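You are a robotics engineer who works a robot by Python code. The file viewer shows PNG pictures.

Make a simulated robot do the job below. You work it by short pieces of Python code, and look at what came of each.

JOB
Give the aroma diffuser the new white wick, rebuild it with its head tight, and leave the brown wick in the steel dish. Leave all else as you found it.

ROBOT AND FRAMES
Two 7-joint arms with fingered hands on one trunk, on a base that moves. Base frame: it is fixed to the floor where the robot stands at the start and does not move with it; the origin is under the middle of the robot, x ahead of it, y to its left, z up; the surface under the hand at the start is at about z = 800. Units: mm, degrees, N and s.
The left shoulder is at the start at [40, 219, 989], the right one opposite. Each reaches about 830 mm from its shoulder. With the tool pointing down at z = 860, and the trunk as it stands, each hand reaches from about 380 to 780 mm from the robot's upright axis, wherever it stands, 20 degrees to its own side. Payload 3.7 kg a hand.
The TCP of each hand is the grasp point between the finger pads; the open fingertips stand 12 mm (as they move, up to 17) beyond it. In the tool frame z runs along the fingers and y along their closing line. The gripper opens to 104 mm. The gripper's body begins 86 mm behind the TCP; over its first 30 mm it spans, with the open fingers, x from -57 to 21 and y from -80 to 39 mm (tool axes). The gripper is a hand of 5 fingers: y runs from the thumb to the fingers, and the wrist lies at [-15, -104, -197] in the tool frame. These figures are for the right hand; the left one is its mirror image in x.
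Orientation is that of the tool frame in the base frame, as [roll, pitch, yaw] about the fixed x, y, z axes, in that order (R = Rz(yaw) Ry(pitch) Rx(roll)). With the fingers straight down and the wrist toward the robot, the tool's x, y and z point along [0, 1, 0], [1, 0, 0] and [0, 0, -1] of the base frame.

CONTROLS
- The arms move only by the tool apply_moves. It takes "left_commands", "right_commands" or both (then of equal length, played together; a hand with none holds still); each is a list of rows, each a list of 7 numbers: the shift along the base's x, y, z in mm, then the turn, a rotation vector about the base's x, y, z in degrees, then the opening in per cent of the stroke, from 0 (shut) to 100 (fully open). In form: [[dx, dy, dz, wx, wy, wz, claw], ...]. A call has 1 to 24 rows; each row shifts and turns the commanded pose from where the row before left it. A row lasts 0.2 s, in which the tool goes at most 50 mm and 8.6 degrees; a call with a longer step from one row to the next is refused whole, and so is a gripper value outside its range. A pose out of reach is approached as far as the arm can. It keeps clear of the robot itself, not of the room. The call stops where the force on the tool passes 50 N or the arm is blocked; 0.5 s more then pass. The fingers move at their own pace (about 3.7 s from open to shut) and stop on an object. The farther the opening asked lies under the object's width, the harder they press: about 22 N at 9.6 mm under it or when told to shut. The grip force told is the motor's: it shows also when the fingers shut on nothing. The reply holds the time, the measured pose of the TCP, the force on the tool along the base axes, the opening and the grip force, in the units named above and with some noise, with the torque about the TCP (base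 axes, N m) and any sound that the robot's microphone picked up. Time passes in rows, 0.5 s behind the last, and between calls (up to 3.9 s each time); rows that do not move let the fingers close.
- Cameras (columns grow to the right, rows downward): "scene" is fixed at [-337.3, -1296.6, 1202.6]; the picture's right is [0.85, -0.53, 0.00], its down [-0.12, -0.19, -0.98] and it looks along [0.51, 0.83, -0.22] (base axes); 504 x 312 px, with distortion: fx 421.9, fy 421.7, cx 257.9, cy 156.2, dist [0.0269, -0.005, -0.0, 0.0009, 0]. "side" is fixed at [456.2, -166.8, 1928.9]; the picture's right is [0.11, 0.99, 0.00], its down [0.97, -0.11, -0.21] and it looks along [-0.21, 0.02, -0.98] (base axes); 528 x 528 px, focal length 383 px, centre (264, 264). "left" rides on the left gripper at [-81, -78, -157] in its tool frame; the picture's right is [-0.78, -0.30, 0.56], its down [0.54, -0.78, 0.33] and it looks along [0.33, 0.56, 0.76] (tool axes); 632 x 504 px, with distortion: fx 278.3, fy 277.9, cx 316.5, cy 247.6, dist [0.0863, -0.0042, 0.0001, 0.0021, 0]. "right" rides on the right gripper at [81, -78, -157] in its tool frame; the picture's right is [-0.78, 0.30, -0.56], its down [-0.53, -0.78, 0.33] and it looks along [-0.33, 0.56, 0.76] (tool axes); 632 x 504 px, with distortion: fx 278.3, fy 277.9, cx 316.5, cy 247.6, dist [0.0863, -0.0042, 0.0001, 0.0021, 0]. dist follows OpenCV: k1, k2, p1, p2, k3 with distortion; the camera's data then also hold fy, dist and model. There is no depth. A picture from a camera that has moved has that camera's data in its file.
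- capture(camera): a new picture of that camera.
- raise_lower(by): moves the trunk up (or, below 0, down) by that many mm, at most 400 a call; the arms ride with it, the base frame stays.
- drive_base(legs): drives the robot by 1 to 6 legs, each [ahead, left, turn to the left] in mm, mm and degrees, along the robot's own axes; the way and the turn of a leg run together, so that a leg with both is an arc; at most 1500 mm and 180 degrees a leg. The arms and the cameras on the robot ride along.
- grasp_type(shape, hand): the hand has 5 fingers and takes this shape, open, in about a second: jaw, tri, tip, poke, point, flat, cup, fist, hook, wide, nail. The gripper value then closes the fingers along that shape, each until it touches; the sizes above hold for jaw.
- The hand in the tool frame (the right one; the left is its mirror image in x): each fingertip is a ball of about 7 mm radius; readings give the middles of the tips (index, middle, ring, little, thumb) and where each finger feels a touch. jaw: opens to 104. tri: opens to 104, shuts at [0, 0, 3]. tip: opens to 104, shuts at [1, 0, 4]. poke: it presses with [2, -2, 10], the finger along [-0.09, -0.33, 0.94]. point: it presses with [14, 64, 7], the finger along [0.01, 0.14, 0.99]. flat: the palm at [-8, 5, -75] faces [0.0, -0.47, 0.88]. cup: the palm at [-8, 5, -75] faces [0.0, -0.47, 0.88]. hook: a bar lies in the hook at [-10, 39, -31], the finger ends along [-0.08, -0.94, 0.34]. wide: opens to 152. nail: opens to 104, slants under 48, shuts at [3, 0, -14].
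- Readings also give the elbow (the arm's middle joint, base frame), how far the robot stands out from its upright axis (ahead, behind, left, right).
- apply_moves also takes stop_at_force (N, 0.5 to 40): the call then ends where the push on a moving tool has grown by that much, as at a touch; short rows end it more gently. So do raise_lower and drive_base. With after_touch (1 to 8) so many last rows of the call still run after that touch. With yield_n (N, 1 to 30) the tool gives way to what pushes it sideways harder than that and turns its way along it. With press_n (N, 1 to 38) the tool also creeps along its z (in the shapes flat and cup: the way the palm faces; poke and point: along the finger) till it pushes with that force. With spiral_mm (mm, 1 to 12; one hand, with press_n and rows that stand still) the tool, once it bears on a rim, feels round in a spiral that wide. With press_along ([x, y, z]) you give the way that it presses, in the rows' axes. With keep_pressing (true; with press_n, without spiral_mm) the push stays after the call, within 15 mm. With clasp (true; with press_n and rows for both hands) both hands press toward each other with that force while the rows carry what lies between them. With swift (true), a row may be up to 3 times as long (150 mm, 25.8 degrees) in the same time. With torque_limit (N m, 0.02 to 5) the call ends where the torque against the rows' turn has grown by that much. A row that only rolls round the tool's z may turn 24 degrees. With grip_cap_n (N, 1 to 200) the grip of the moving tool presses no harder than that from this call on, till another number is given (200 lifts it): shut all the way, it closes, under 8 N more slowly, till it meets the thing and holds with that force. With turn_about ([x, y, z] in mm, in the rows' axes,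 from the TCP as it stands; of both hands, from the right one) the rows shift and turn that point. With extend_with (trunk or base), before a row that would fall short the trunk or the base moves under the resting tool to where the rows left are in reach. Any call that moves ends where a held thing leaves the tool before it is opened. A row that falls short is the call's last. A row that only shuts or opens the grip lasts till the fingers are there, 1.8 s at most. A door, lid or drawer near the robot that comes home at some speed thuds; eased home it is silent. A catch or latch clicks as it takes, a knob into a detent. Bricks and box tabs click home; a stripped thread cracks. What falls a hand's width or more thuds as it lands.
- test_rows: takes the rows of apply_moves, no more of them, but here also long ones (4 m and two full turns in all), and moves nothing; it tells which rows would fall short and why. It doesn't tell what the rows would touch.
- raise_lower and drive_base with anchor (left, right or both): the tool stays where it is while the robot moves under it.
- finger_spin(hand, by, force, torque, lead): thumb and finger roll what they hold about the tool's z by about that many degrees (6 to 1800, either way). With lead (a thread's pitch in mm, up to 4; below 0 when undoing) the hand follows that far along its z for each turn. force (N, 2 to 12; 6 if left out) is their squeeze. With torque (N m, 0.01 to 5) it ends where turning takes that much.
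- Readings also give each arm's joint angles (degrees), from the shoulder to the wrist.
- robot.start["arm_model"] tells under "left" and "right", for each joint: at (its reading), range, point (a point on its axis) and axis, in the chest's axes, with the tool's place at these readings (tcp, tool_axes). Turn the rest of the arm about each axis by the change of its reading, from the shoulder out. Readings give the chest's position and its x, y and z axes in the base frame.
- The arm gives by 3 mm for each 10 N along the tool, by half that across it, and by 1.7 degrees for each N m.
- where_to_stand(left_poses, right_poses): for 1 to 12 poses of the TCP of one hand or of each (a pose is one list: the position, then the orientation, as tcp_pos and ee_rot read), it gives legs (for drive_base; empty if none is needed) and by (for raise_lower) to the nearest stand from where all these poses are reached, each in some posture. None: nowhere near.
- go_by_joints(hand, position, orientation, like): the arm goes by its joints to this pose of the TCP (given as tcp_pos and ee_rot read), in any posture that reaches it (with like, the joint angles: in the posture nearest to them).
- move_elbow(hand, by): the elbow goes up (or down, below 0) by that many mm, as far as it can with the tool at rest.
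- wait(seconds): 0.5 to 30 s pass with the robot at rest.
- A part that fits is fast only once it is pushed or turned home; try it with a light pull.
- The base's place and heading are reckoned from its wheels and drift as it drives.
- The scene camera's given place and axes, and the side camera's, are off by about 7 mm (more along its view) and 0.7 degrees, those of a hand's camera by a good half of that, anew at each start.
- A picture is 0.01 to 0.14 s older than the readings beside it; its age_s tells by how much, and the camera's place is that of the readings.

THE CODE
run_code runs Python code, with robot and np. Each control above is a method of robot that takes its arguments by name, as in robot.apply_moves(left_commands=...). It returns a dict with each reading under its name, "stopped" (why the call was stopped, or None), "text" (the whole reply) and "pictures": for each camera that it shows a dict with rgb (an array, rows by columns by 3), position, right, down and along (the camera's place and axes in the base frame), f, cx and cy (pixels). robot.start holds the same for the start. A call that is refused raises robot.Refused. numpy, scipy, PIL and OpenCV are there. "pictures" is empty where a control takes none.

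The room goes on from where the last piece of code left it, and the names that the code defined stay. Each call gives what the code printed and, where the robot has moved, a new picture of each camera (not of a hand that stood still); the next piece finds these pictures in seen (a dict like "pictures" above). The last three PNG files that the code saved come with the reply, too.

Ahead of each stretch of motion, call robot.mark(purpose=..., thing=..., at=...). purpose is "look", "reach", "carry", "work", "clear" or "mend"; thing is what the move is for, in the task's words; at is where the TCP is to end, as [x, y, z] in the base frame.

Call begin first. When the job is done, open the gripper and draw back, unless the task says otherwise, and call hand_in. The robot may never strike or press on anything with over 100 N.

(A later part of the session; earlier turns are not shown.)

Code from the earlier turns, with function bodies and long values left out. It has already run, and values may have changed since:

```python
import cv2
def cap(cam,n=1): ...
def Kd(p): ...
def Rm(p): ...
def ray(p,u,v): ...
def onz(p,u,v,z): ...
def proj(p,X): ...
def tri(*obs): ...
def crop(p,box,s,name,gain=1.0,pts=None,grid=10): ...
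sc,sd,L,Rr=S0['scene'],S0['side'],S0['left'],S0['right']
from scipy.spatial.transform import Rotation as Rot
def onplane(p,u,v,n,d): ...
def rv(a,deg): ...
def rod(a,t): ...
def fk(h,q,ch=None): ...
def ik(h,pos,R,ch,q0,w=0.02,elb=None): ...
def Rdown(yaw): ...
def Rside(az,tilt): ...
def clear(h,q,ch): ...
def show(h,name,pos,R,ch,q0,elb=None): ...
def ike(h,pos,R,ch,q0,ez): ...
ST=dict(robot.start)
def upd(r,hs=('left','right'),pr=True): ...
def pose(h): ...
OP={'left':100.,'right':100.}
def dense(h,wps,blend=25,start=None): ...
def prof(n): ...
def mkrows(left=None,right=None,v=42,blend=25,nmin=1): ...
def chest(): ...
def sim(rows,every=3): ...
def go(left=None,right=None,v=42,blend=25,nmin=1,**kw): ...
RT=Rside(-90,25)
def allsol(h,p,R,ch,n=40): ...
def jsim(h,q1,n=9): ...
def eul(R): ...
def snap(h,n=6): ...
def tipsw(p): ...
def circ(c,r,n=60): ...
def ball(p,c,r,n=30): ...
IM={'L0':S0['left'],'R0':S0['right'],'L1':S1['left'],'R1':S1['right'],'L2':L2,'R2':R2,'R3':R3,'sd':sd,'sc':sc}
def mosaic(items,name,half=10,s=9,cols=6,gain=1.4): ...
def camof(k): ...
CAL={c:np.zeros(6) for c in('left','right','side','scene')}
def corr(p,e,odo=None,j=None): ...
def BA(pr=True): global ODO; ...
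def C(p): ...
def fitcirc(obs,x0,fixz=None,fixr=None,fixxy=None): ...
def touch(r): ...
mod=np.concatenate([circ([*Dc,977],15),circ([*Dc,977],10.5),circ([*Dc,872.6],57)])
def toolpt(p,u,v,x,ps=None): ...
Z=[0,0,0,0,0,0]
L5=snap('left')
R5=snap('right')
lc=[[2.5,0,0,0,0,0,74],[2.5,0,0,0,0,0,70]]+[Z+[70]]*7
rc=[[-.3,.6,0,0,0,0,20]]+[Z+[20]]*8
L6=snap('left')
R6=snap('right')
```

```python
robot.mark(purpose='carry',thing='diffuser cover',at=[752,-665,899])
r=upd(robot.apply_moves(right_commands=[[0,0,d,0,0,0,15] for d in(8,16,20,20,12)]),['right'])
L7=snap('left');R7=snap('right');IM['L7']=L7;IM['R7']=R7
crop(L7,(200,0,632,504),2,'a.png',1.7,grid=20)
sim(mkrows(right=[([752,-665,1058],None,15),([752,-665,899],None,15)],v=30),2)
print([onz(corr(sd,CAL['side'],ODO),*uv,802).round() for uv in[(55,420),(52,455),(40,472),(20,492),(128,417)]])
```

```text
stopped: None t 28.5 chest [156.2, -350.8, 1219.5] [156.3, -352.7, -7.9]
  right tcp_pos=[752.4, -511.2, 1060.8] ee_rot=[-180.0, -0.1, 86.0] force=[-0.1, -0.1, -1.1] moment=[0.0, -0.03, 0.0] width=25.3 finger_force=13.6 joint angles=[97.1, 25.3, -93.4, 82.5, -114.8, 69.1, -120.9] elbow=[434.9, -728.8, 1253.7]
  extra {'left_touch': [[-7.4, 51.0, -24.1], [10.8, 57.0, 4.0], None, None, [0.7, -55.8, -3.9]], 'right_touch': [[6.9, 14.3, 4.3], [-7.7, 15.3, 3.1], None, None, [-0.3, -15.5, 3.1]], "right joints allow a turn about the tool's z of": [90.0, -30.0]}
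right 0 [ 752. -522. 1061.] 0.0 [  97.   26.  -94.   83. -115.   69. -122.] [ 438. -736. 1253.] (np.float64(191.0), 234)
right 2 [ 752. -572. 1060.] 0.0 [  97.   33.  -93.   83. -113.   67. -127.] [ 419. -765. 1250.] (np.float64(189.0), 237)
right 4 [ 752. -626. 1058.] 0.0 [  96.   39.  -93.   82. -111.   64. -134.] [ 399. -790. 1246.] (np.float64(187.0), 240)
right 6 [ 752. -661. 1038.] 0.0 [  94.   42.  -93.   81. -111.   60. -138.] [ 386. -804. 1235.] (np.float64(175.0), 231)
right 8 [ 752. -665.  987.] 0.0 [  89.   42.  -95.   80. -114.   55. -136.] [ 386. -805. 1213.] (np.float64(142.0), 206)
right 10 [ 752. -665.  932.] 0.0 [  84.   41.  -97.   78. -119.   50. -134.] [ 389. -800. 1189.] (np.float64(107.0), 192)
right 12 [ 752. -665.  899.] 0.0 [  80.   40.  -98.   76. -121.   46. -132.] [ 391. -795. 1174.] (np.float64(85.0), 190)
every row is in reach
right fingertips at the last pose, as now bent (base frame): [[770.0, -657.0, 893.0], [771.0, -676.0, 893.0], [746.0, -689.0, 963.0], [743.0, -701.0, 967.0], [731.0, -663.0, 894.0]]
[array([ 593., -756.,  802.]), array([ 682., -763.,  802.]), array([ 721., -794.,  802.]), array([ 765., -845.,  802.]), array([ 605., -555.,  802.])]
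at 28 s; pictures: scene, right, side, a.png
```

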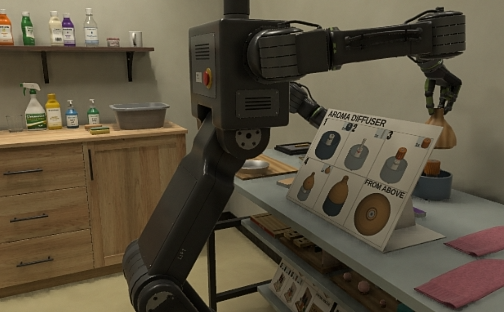

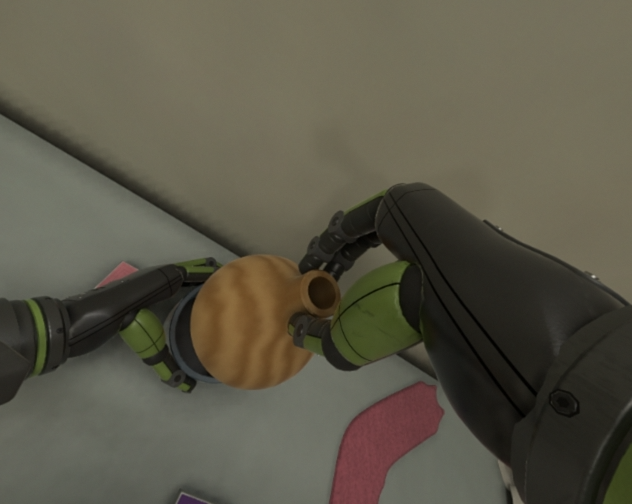

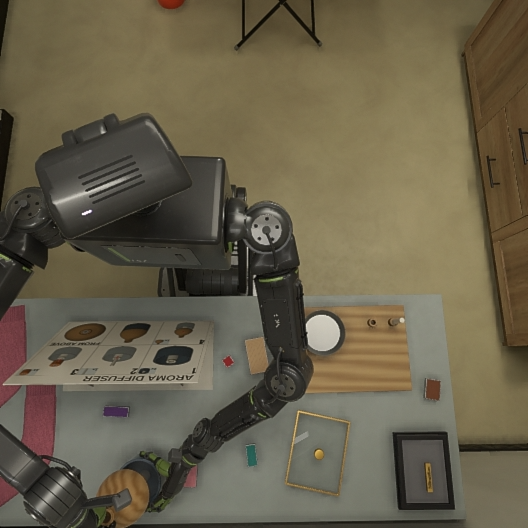

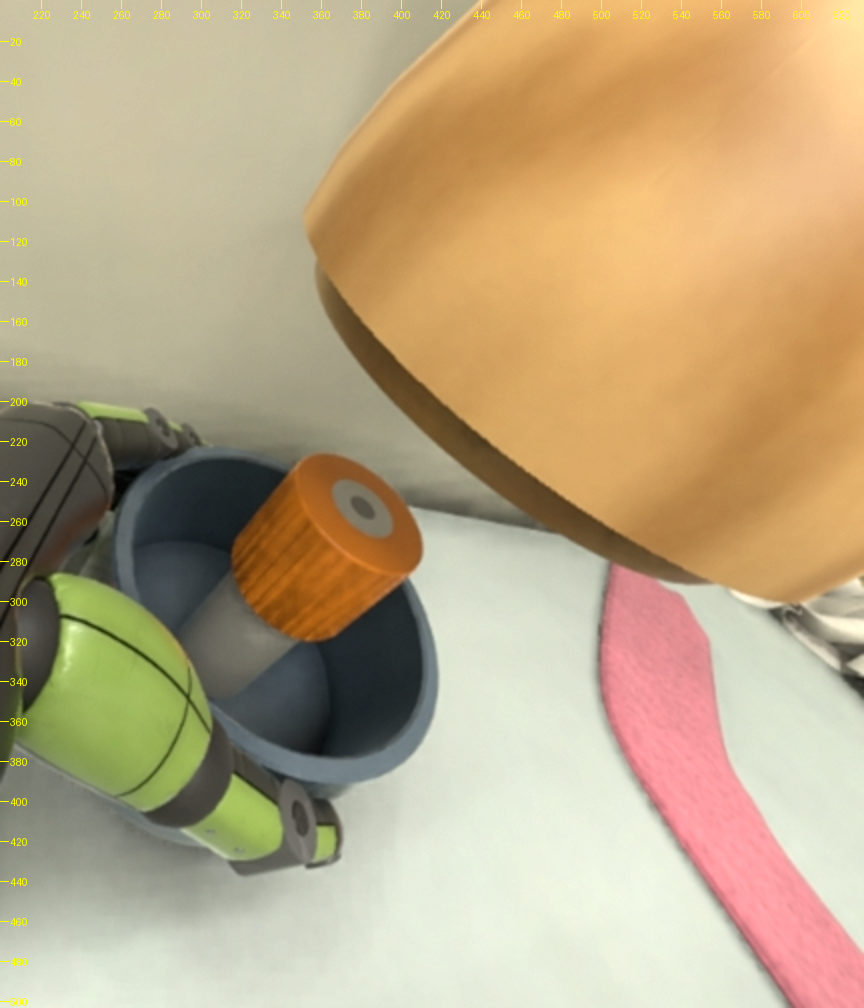

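```python
CMD={'right':[np.array([752.6,-511.0,1059.3]),Rdown(-4)],'left':[np.array([752.6,-504.5,850.3]),RT]}
def am(pr=True,**kw):
    r=robot.apply_moves(**kw);hs=[]
    for h in('left','right'):
        rs=kw.get(h+'_commands')
        if rs is None: continue
        hs.append(h)
        for x in rs:
            CMD[h]=[CMD[h][0]+np.array(x[:3],float),Rot.from_rotvec(np.radians(x[3:6])).as_matrix()@CMD[h][1]]
        OP[h]=rs[-1][6]
    upd(r,hs,pr)
    if r['stopped'] or 'press_n' in kw or 'yield_n' in kw:
        for h in hs: CMD[h]=list(pose(h))
    if pr:
        for h in hs: print('  cmd',h,CMD[h][0].round(1))
    return r
_dense=dense
def dense(h,wps,blend=25,start=None): return _dense(h,wps,blend,start=tuple(CMD[h]))
def go(left=None,right=None,v=42,blend=25,nmin=1,tail=0,**kw):
    rows=mkrows(left,right,v,blend,nmin)
    for k in rows: rows[k]+= [Z+[rows[k][-1][6]]]*tail
    n=len(next(iter(rows.values())))
    for i in range(0,n,24):
        r=am(**{k:x[i:i+24] for k,x in rows.items()},**kw)
        if r['stopped']: break
    return r
print(fitcirc([(C(L7),[(357.5,140),(370,170),(400,209),(440,244),(480,270),(520,287),(545,291)])],[753.7,-510.6,955,52],fixxy=[753.3,-511]))
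r=go(right=[([748,-665,1059],None,15),([748,-665,920],None,15)],v=36)
r=am(right_commands=[[0,0,-3,0,0,0,15]]*8,stop_at_force=2.5)
```

```text
(array([ 753.3 , -511.  ,  958.73,   50.63]), np.float64(2.51))
stopped: None t 30.9 chest [156.6, -349.5, 1219.7] [156.2, -352.7, -7.9]
  right tcp_pos=[749.0, -665.3, 920.1] ee_rot=[-180.0, -0.2, 86.0] force=[0.4, 1.1, -1.2] moment=[0.01, 0.01, -0.02] width=25.2 finger_force=14.0 joint angles=[82.0, 41.4, -96.0, 78.4, -120.3, 48.7, -133.4] elbow=[386.0, -798.5, 1183.0]
  extra {'left_touch': [[-8.1, 52.1, -23.9], [11.1, 57.1, 2.9], None, None, [0.1, -56.3, -2.5]], 'right_touch': [[6.5, 14.2, 3.9], [-8.4, 14.6, 4.1], None, None, [-0.8, -16.3, 2.8]], "right joints allow a turn about the tool's z of": [100.0, -20.0]}
  cmd right [ 748. -665.  920.]
stopped: stopped in row 7 (right hand): the force on the tool changed by as much as was asked; the commanded pose now lies on the row's line, as far along as the tool got t 32.9 chest [156.7, -349.8, 1219.7] [156.3, -352.8, -7.9]
  right tcp_pos=[748.3, -664.6, 903.8] ee_rot=[-180.0, -0.2, 86.0] force=[-0.2, 0.0, -0.3] moment=[0.02, 0.04, -0.01] width=25.5 finger_force=14.3 joint angles=[80.4, 40.8, -96.3, 77.4, -121.7, 47.2, -132.6] elbow=[381.3, -795.3, 1175.1]
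  extra {'left_touch': [[-7.9, 51.8, -23.5], [11.2, 57.1, 3.2], None, None, [-0.6, -56.2, -2.4]], 'right_touch': [[5.1, 14.6, 4.3], [-6.7, 15.1, 4.4], None, None, [-2.0, -17.3, 3.4]], "right joints allow a turn about the tool's z of": [100.0, -20.0], 'stopped in row 7 (right hand)': "the force on the tool changed by as much as was asked; the commanded pose now lies on the row's line, as far along as the tool got"}
  cmd right [ 748.3 -664.6  903.8]
at 33 s; pictures: scene, right, side
```

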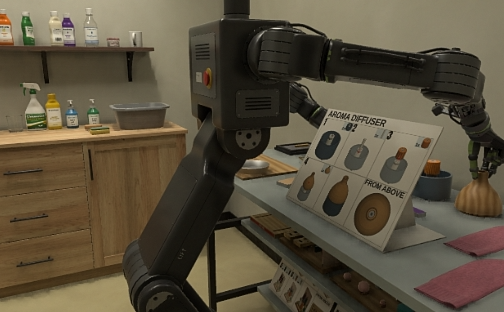

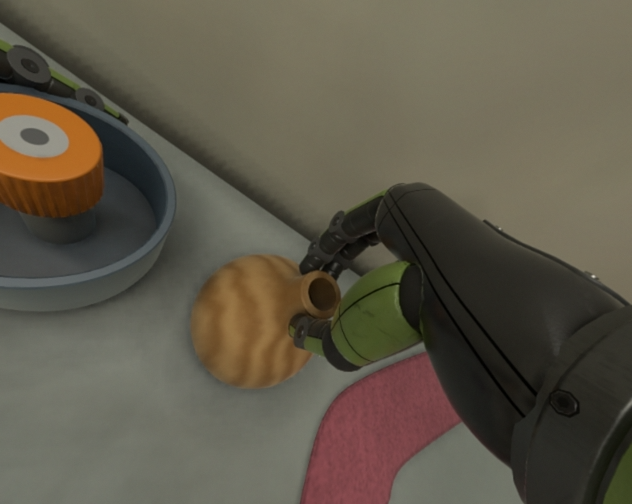

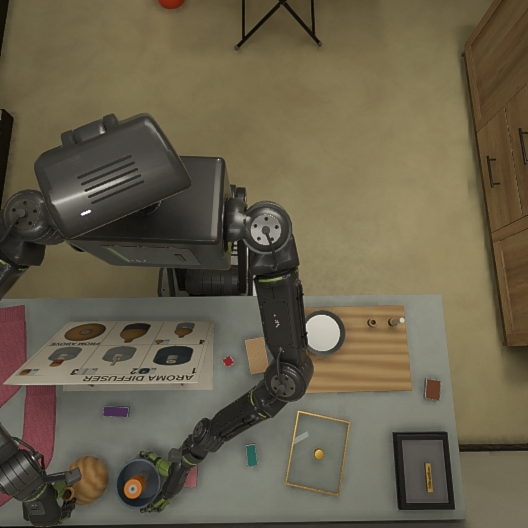

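```python
COVER=CMD['right'][0].copy()
L8=snap('left');R8=snap('right');IM['L8']=L8;IM['R8']=R8;IM['sd8']=cap('side',5);IM['sc8']=cap('scene',5)
from scipy.ndimage import map_coordinates,gaussian_filter
def edges(p,c,r,w=2.5,n=48,arc=None,sign=0,ch=None,thr=2):
    uv=proj(p,circ(c,r,n));t=np.roll(uv,-1,0)-np.roll(uv,1,0);nn=np.c_[t[:,1],-t[:,0]];nn/=np.linalg.norm(nn,axis=1)[:,None]
    if ((uv-uv.mean(0))*nn).sum()<0: nn=-nn
    a=gaussian_filter(p['rgb'].astype(float),(.6,.6,0));s=np.arange(-w,w+.01,.1);out=[]
    for i in range(n):
        if arc is not None and not arc(uv[i],360*i/n): continue
        q=uv[i]+s[:,None]*nn[i]
        if q.min()<1 or q[:,0].max()>a.shape[1]-2 or q[:,1].max()>a.shape[0]-2: continue
        x0,y0=max(int(q[:,0].min())-4,0),max(int(q[:,1].min())-4,0);sub=a[y0:y0+int(2*w)+11,x0:x0+int(2*w)+11]
        pr=np.array([map_coordinates(sub[...,k],[q[:,1]-y0,q[:,0]-x0],order=3,mode='nearest') for k in range(3)]);g=np.gradient(pr,.1,axis=1)
        m=np.linalg.norm(g,axis=0) if ch is None else np.array(ch)@g
        j=m.argmax()
        if 1<j<len(s)-2 and m[j]>thr: out.append(q[j])
    return np.array(out)
H,_=tri((C(L8),380.5,253),(C(R8),34,136));print(H,_,tri((C(L7),380.5,253),(C(R8),34,136)))
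m=np.concatenate([circ(H,4,20),circ(H,10,30),circ(H,21),circ(H-[0,0,36],21),circ([*H[:2],872.6],57)])
crop(L8,(250,200,440,400),5,'a.png',1.7,pts=proj(C(L8),m));crop(R8,(0,70,190,320),4,'b.png',1.7,pts=proj(C(R8),m));crop(IM['sd8'],(100,445,180,520),10,'c.png',1.4)
```

```text
[ 753.7 -511.   911.6] [0.6, 0.6] (array([ 754. , -510.9,  911.5]), [0.8, 0.8])
at 33 s; pictures: a.png, b.png, c.png
```

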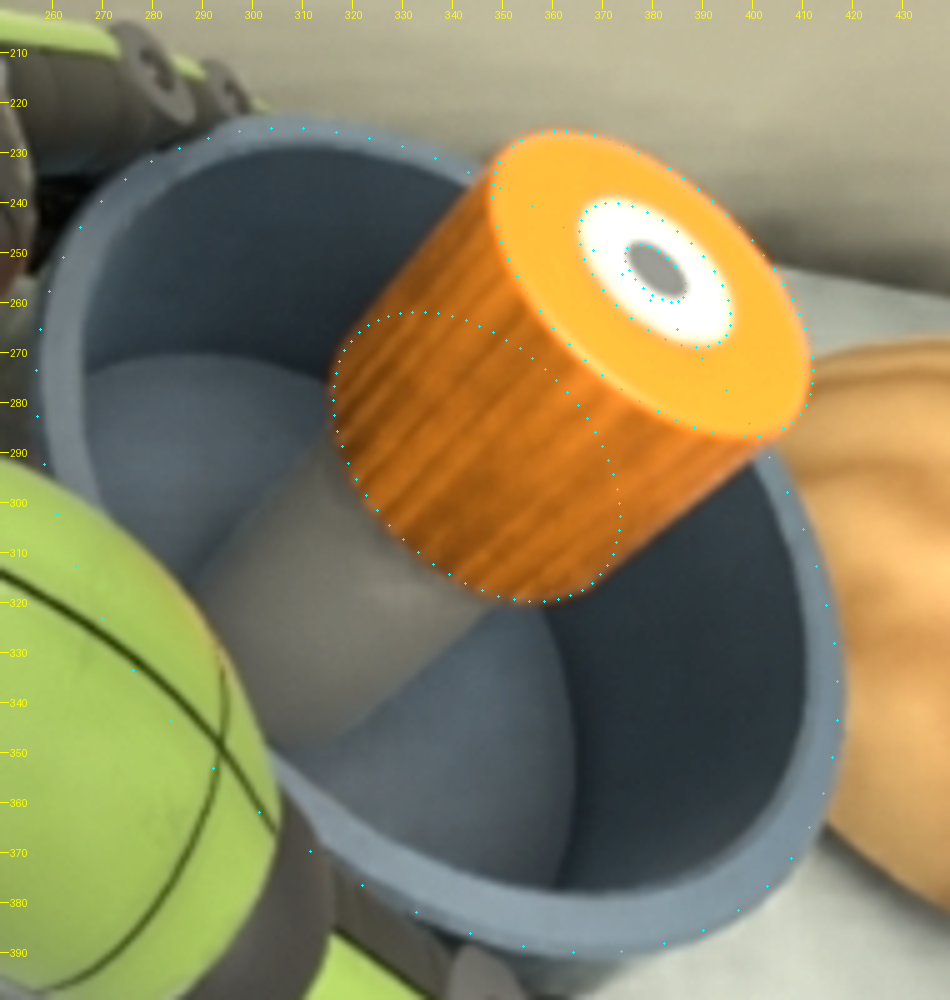

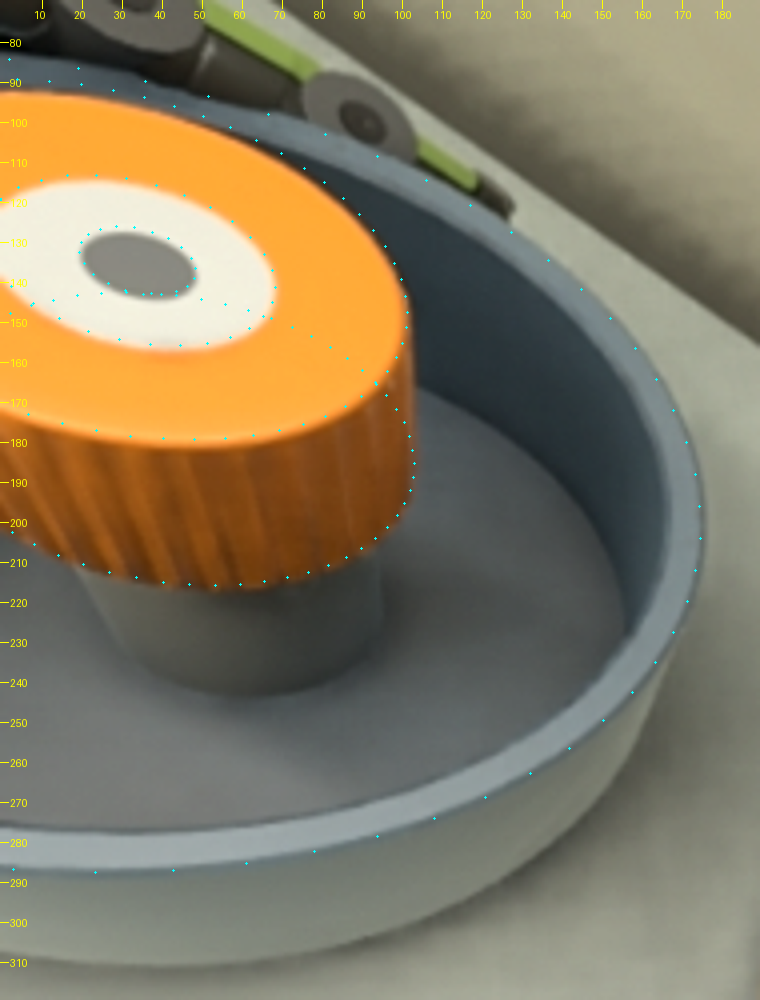

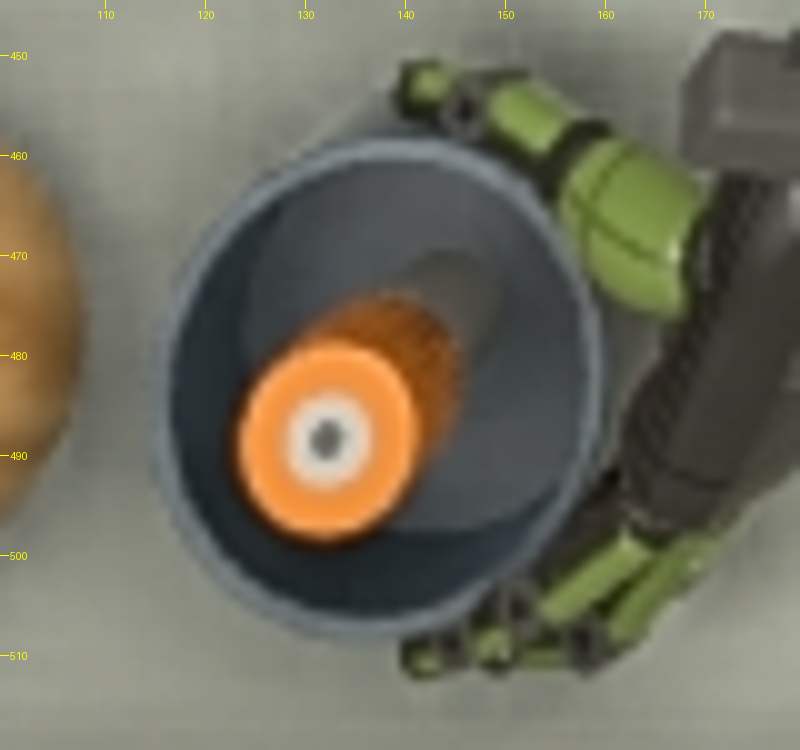

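```python
robot.mark(purpose='clear',thing='diffuser cover',at=[748,-664,945])
r=am(right_commands=[Z+[58]],pr=False);print(r['right_width'],r.get('right_touch'))
robot.mark(purpose='reach',thing='diffuser head',at=[753.6,-511.3,903])
r=go(right=[([748,-664,950],None,65),([753.6,-511.3,950],Rdown(-14),85),([753.6,-511.3,935],None,90)],v=34,blend=12)
upd(robot.grasp_type(shape='tip',hand='right'),['right']);OP['right']=100;print(ST['right_fingertips'])
R9=snap('right');IM['R9']=R9;L9=snap('left');IM['L9']=L9
crop(R9,(140,220,360,420),5,'b.png',1.5,pts=proj(C(R9),m));crop(L9,(0,0,632,504),1.5,'a.png',1.5,grid=0)
```

```text
60.2 None
stopped: None t 36.5 chest [157.1, -349.2, 1219.7] [156.2, -352.8, -7.9]
  right tcp_pos=[754.1, -512.8, 934.3] ee_rot=[179.7, 0.2, 76.0] force=[0.1, -0.1, -0.4] moment=[0.02, 0.03, -0.01] width=92.9 finger_force=0.1 joint angles=[83.5, 21.7, -96.0, 79.2, -131.0, 67.4, -105.0] elbow=[444.9, -710.4, 1180.1]
  extra {'left_touch': [[-8.3, 51.7, -23.8], [10.9, 57.6, 2.1], None, None, [-0.6, -56.6, -2.3]], "right joints allow a turn about the tool's z of": [70.0, -40.0]}
  cmd right [ 753.6 -511.3  935. ]
stopped: None t 37.4 chest [157.1, -349.2, 1219.7] [156.2, -352.7, -7.9]
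  right tcp_pos=[754.1, -513.0, 934.5] ee_rot=[179.7, 0.1, 76.0] force=[0.6, 0.5, -0.3] moment=[0.03, 0.0, -0.02] width=102.0 finger_force=0.0 joint angles=[83.5, 21.8, -96.0, 79.3, -131.0, 67.3, -105.1] elbow=[445.7, -712.0, 1182.9]
  extra {'left_touch': [[-7.4, 54.2, -21.3], [11.2, 58.1, 1.2], None, None, [-0.2, -54.7, -2.1]]}
[[-0.2, 57.0, 3.5], [-9.3, -3.1, -44.9], [-25.7, -7.0, -55.2], [-37.2, -9.0, -62.6], [-0.4, -58.6, 2.1]]
at 37 s; pictures: scene, right, side, b.png, a.png
```

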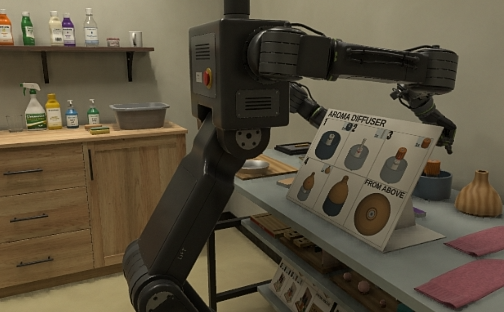

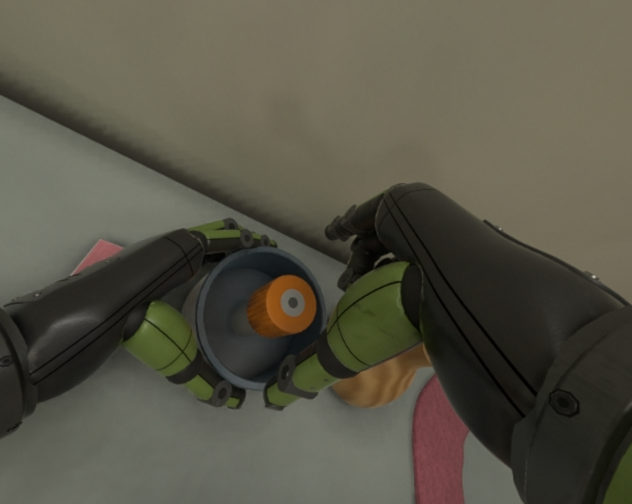

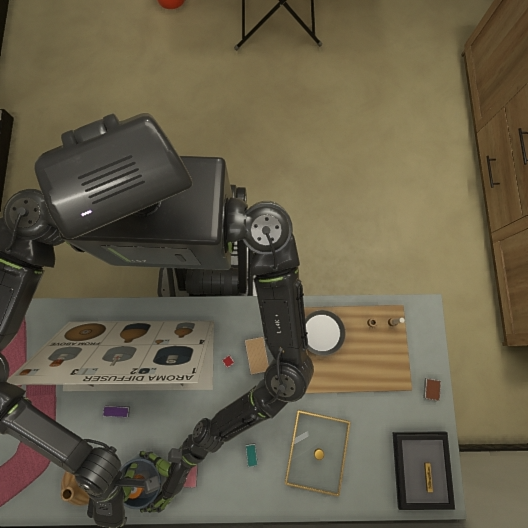

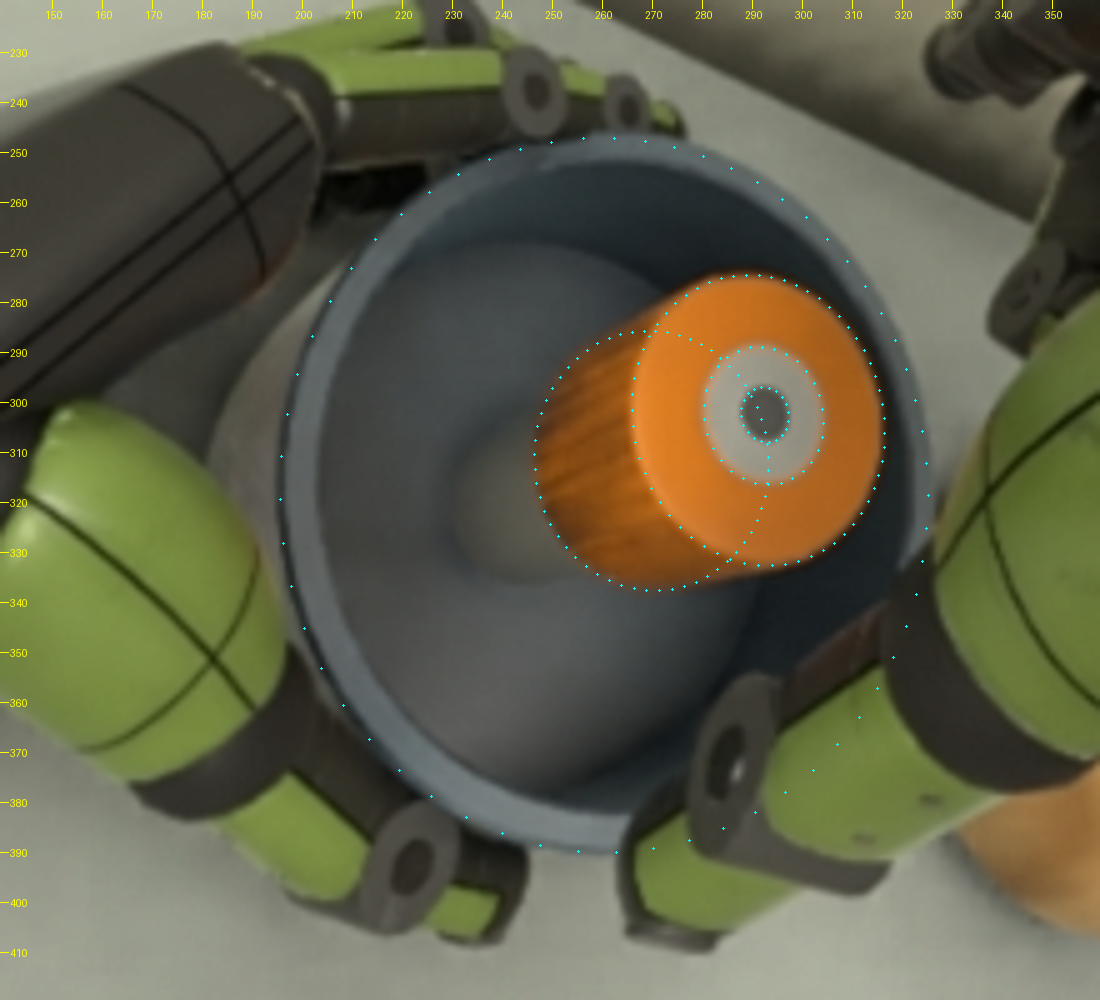

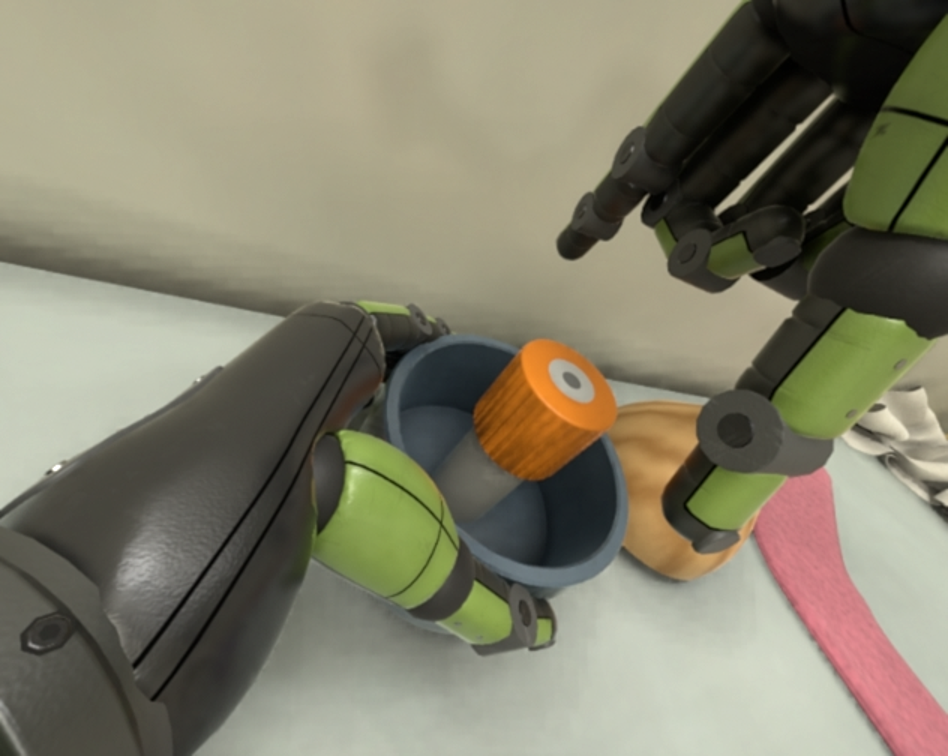

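```python
CMD['right'][0]=np.array([754.0,-512.7,934.5])
r=go(right=[([753.8,-511.0,903],None,56)],v=12)
print(clear('right',np.array(ST['right_joint angles']),chest()))
r=am(right_commands=[Z+[33]],grip_cap_n=10)
print(ST['right_fingertips'],ST['left_force'])
R10=snap('right');IM['R10']=R10;L10=snap('left');IM['L10']=L10
crop(R10,(200,220,400,400),5,'b.png',1.5,pts=proj(C(R10),m));crop(L10,(250,130,550,400),3.5,'a.png',1.5,grid=0)
```

```text
stopped: None t 38.7 chest [157.0, -349.2, 1219.7] [156.2, -352.7, -7.9]
  right tcp_pos=[752.8, -510.5, 904.3] ee_rot=[179.8, 0.1, 76.1] force=[0.3, -0.2, -0.1] moment=[0.0, 0.05, -0.01] width=71.0 finger_force=0.0 joint angles=[80.6, 20.8, -97.3, 77.7, -133.7, 64.9, -103.3] elbow=[447.9, -708.2, 1166.4]
  extra {'left_touch': [[-8.2, 52.9, -21.9], [10.9, 57.9, 2.2], None, None, [0.3, -54.7, -2.1]], "right joints allow a turn about the tool's z of": [70.0, -40.0]}
  cmd right [ 753.8 -511.   903. ]
(np.float64(92.0), 189)
stopped: None t 40.2 chest [156.7, -349.3, 1219.7] [156.2, -352.7, -7.9]
  right tcp_pos=[752.8, -509.9, 903.5] ee_rot=[179.7, 0.1, 76.0] force=[2.3, -0.7, 0.0] moment=[-0.03, -0.02, -0.06] width=38.2 finger_force=10.1 joint angles=[80.6, 20.8, -97.3, 77.6, -133.7, 64.9, -103.3] elbow=[447.9, -708.2, 1166.4]
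  extra {'left_mean force': [0.22, 0.43, -0.52], 'left_touch': [[-8.4, 53.0, -22.3], [10.8, 57.5, 3.3], None, None, [-1.3, -54.9, -1.6]], 'right_mean force': [0.98, -0.19, 0.03], 'right_touch': [[1.0, 20.7, 4.7], None, None, None, [0.5, -20.3, 1.7]], "right joints allow a turn about the tool's z of": [70.0, -40.0]}
  cmd right [ 753.8 -511.   903. ]
[[0.6, 25.1, 4.1], [-9.0, -4.6, -52.1], [-24.5, -7.2, -59.8], [-36.3, -8.0, -66.0], [-0.1, -25.2, 2.8]] [-1.7, 1.4, 0.7]
at 40 s; pictures: scene, right, side, b.png, a.png
```

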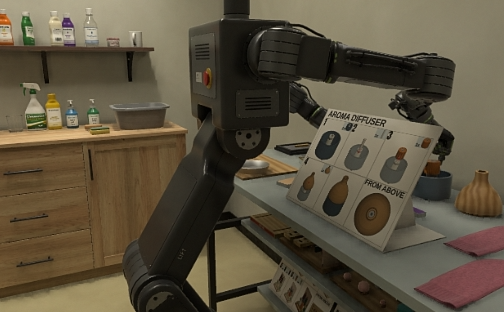

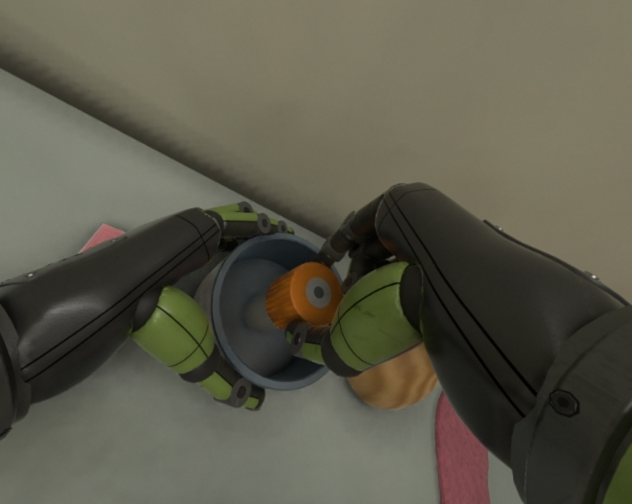

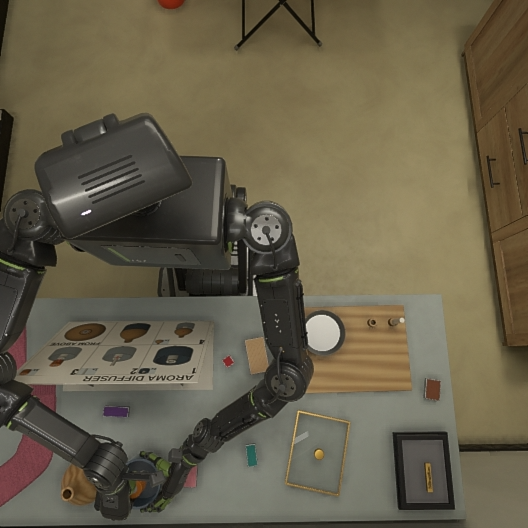

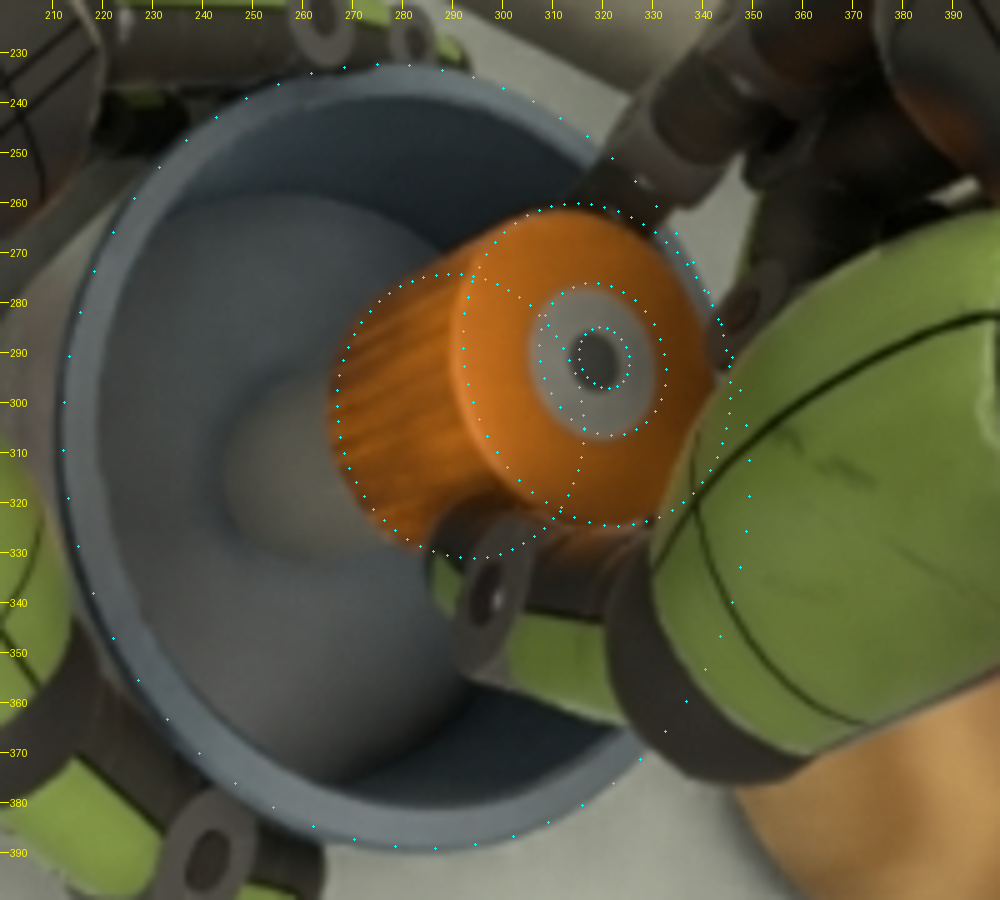

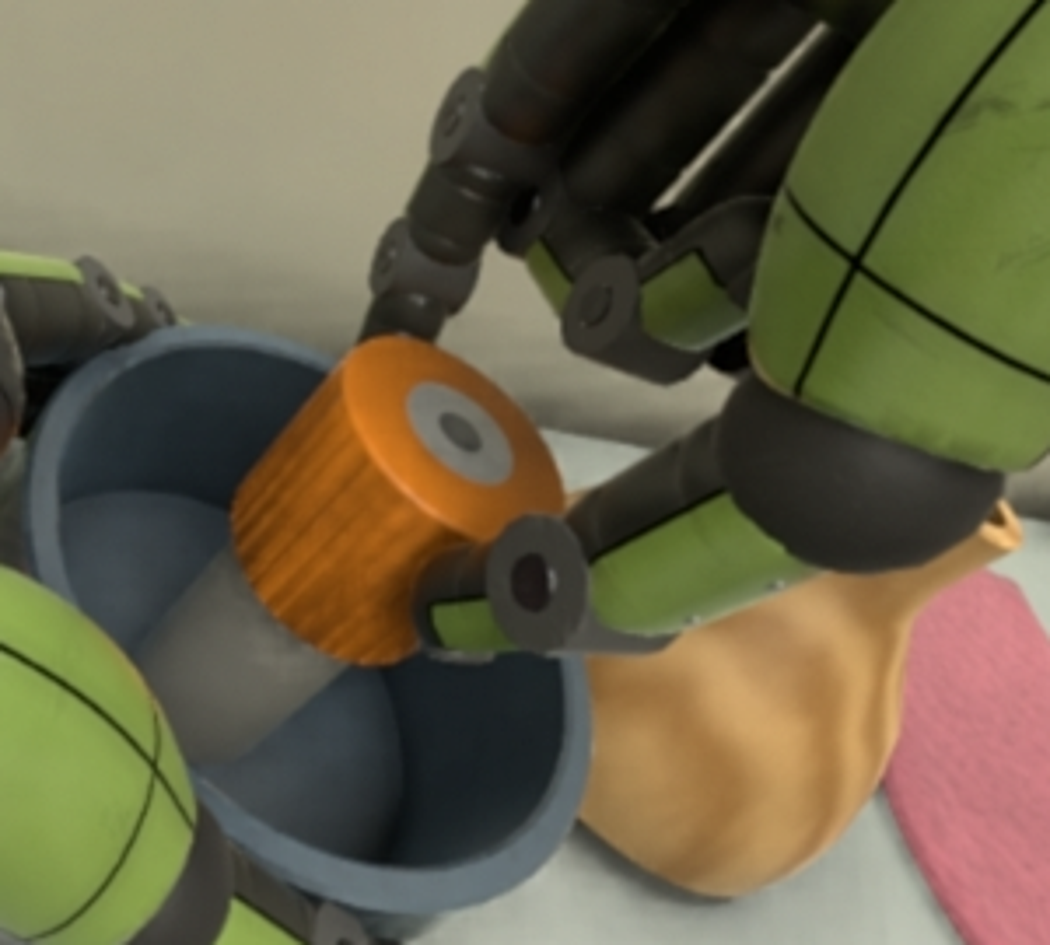

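```python
robot.mark(purpose='work',thing='diffuser head (unscrew)',at=[753.8,-511,910])
r=upd(robot.finger_spin(hand='right',by=-180,force=10,torque=0.6,lead=-3))
def headz(p,H0=None,pr=True):
    q=C(p);c=np.array(H if H0 is None else H0,float)
    a=p['rgb'].astype(float);uv=proj(q,c)[0];mask=np.zeros(a.shape[:2],np.uint8);cv2.circle(mask,(int(uv[0]),int(uv[1])),45,1,-1)
    org=((a[...,0]-a[...,2])>0.38*a[...,0]).astype(np.uint8)
    n,lab,st,ce=cv2.connectedComponentsWithStats(((1-org)*mask).astype(np.uint8))
    ok=[i for i in range(1,n) if 300<st[i,4]<1300];i=min(ok,key=lambda i:np.linalg.norm(ce[i]-uv));return ce[i].round(2),st[i,4]
R11=snap('right');IM['R11']=R11;L11=snap('left');IM['L11']=L11
for p in(L8,L9,L10,L11): print(headz(p))
print(proj(C(L10),[H,H+[0,0,1]]))
crop(R11,(200,220,400,400),5,'b.png',1.5,pts=proj(C(R11),m));crop(L11,(250,130,550,400),3.5,'a.png',1.5,grid=0)
```

```text
stopped: None t 68.5 chest [156.1, -349.0, 1219.7] [156.2, -352.7, -7.9]
  left tcp_pos=[752.3, -502.7, 850.6] ee_rot=[-178.8, 65.1, 91.1] force=[-2.0, 1.3, -1.2] moment=[-0.03, 0.07, -0.18] width=112.0 finger_force=13.0 joint angles=[65.8, 14.5, -109.4, 60.2, 116.9, 15.9, 42.3] elbow=[506.7, -114.2, 1085.1]
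  right tcp_pos=[752.0, -511.6, 905.0] ee_rot=[179.4, 1.0, 76.2] force=[-0.5, 0.0, 0.1] moment=[0.0, 0.01, 0.0] width=49.8 finger_force=0.0 joint angles=[83.0, 20.3, -101.0, 77.5, -132.1, 63.7, -101.9] elbow=[449.4, -704.9, 1175.9]
  extra {'left_mean force': [-2.21, 1.28, -1.0], 'left_touch': [[-9.2, 53.3, -21.2], [11.4, 58.1, 1.4], None, None, [-1.1, -54.9, -2.0]], 'right_mean force': [-0.44, -0.37, -0.37], 'fingers rolled': -180.0, 'strokes': 3}
(array([380.74, 253.77]), np.int32(548))
(array([380.61, 253.47]), np.int32(537))
(array([381.08, 253.41]), np.int32(530))
(array([383.39, 251.34]), np.int32(526))
[[383.87024232 250.8590288 ]
 [385.01807822 249.72755771]]
at 68 s; pictures: scene, right, side, b.png, a.png
```

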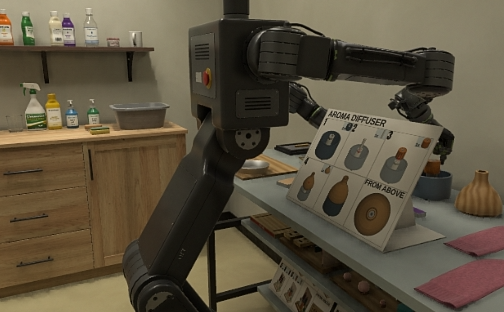

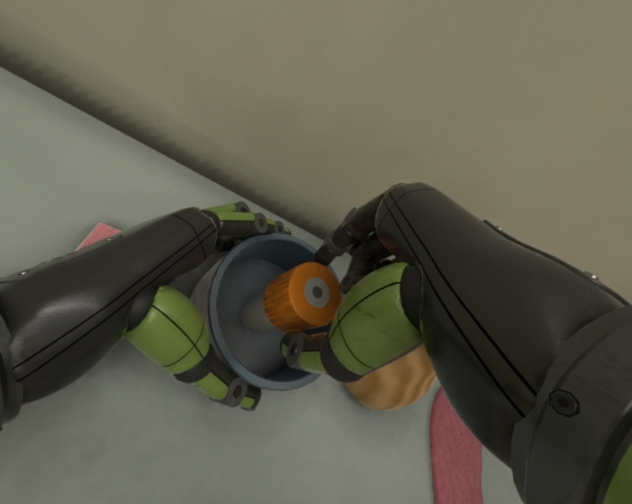

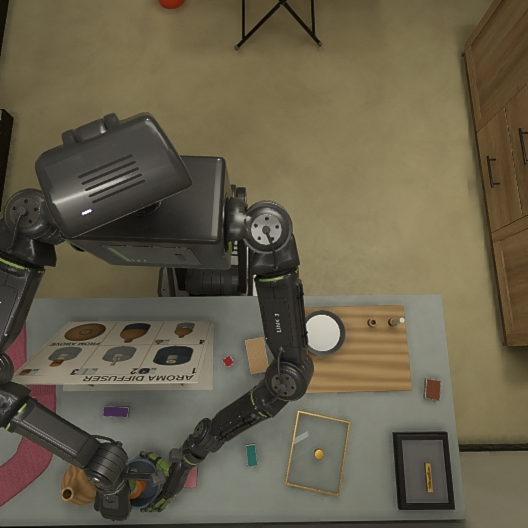

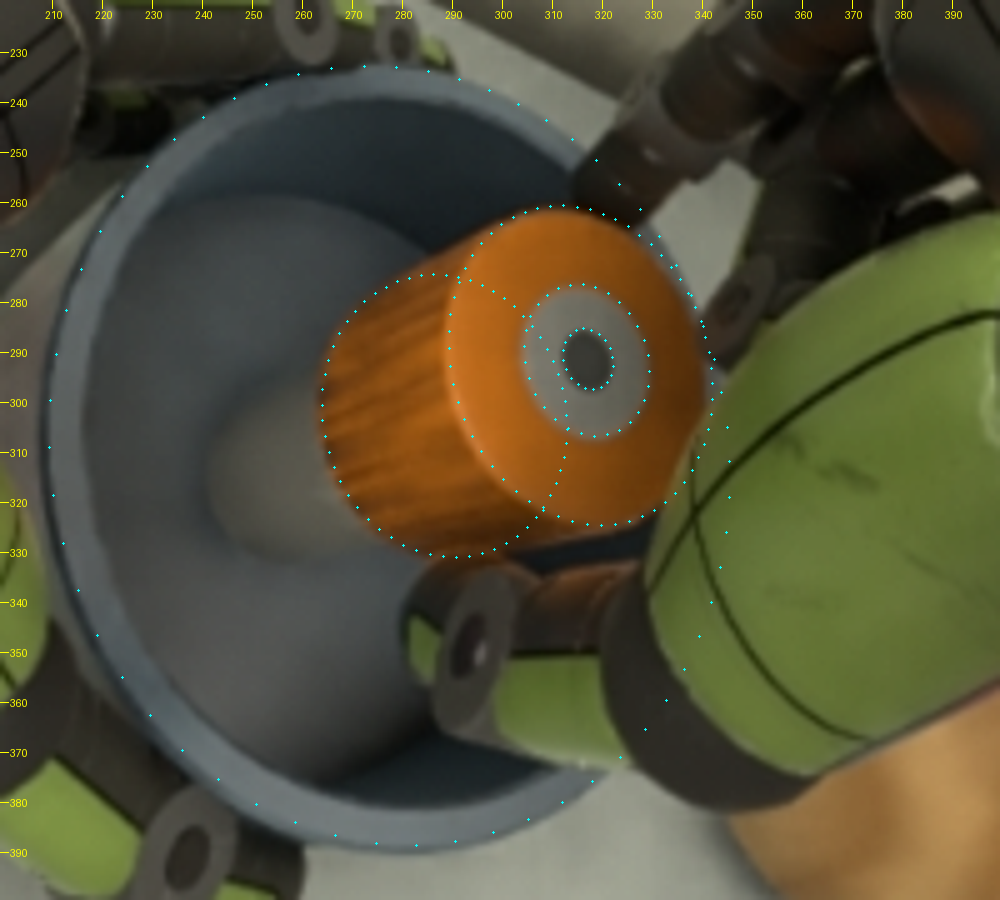

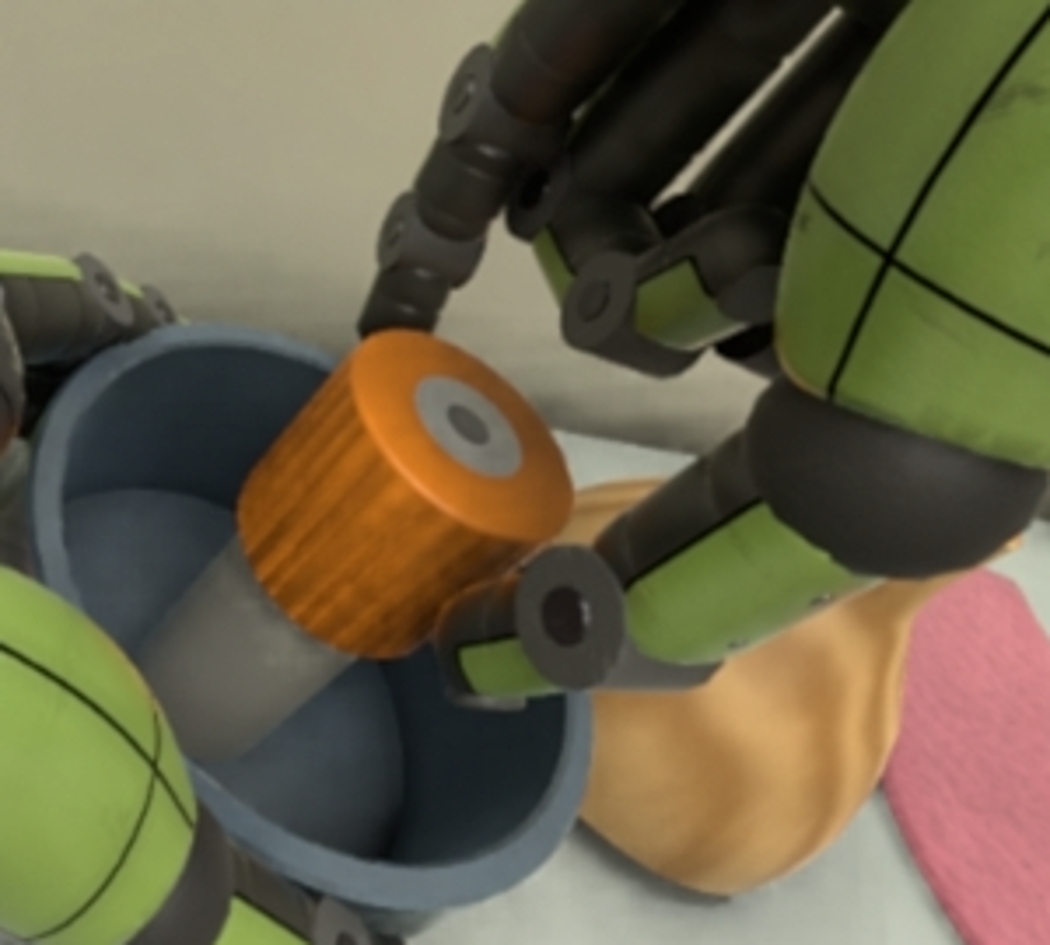

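```python
r=upd(robot.finger_spin(hand='right',by=-1080,force=8,lead=-3.2));print(ST['right_fingertips'])
R12=snap('right');IM['R12']=R12;L12=snap('left');IM['L12']=L12
print(headz(L12,H+[0,0,8]))
crop(R12,(200,220,400,400),5,'b.png',1.5);crop(L12,(250,130,550,400),3.5,'a.png',1.5,grid=0)
```

```text
stopped: None t 135.4 chest [156.5, -349.1, 1219.7] [156.2, -352.7, -7.9]
  left tcp_pos=[752.5, -502.8, 851.8] ee_rot=[-179.8, 65.0, 90.4] force=[0.5, 1.4, 0.1] moment=[-0.01, -0.02, -0.05] width=111.5 finger_force=11.3 joint angles=[66.0, 14.8, -109.8, 60.7, 117.9, 16.5, 41.4] elbow=[507.7, -114.9, 1087.1]
  right tcp_pos=[753.5, -512.8, 909.4] ee_rot=[179.6, 2.6, 97.0] force=[-0.2, -0.1, 1.1] moment=[0.02, 0.04, 0.0] width=52.0 finger_force=0.1 joint angles=[86.5, 23.9, -105.7, 78.5, -124.0, 48.7, -123.1] elbow=[441.0, -725.2, 1196.1]
  extra {'left_mean force': [0.42, 0.98, -0.35], 'left_touch': [[-8.7, 52.2, -22.1], [11.3, 56.5, 3.7], [27.4, 55.7, 2.7], None, [-0.2, -54.2, -1.6]], 'right_mean force': [0.17, 0.49, -0.1], 'fingers rolled': -440.0, 'strokes': 7}
[[-0.2, 33.1, 3.9], [-7.6, -4.0, -47.9], [-25.8, -7.1, -58.7], [-37.0, -8.6, -64.4], [0.7, -34.3, 2.7]]
(array([389.57, 248.54]), np.int32(522))
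at 135 s; pictures: scene, right, side, b.png, a.png
```

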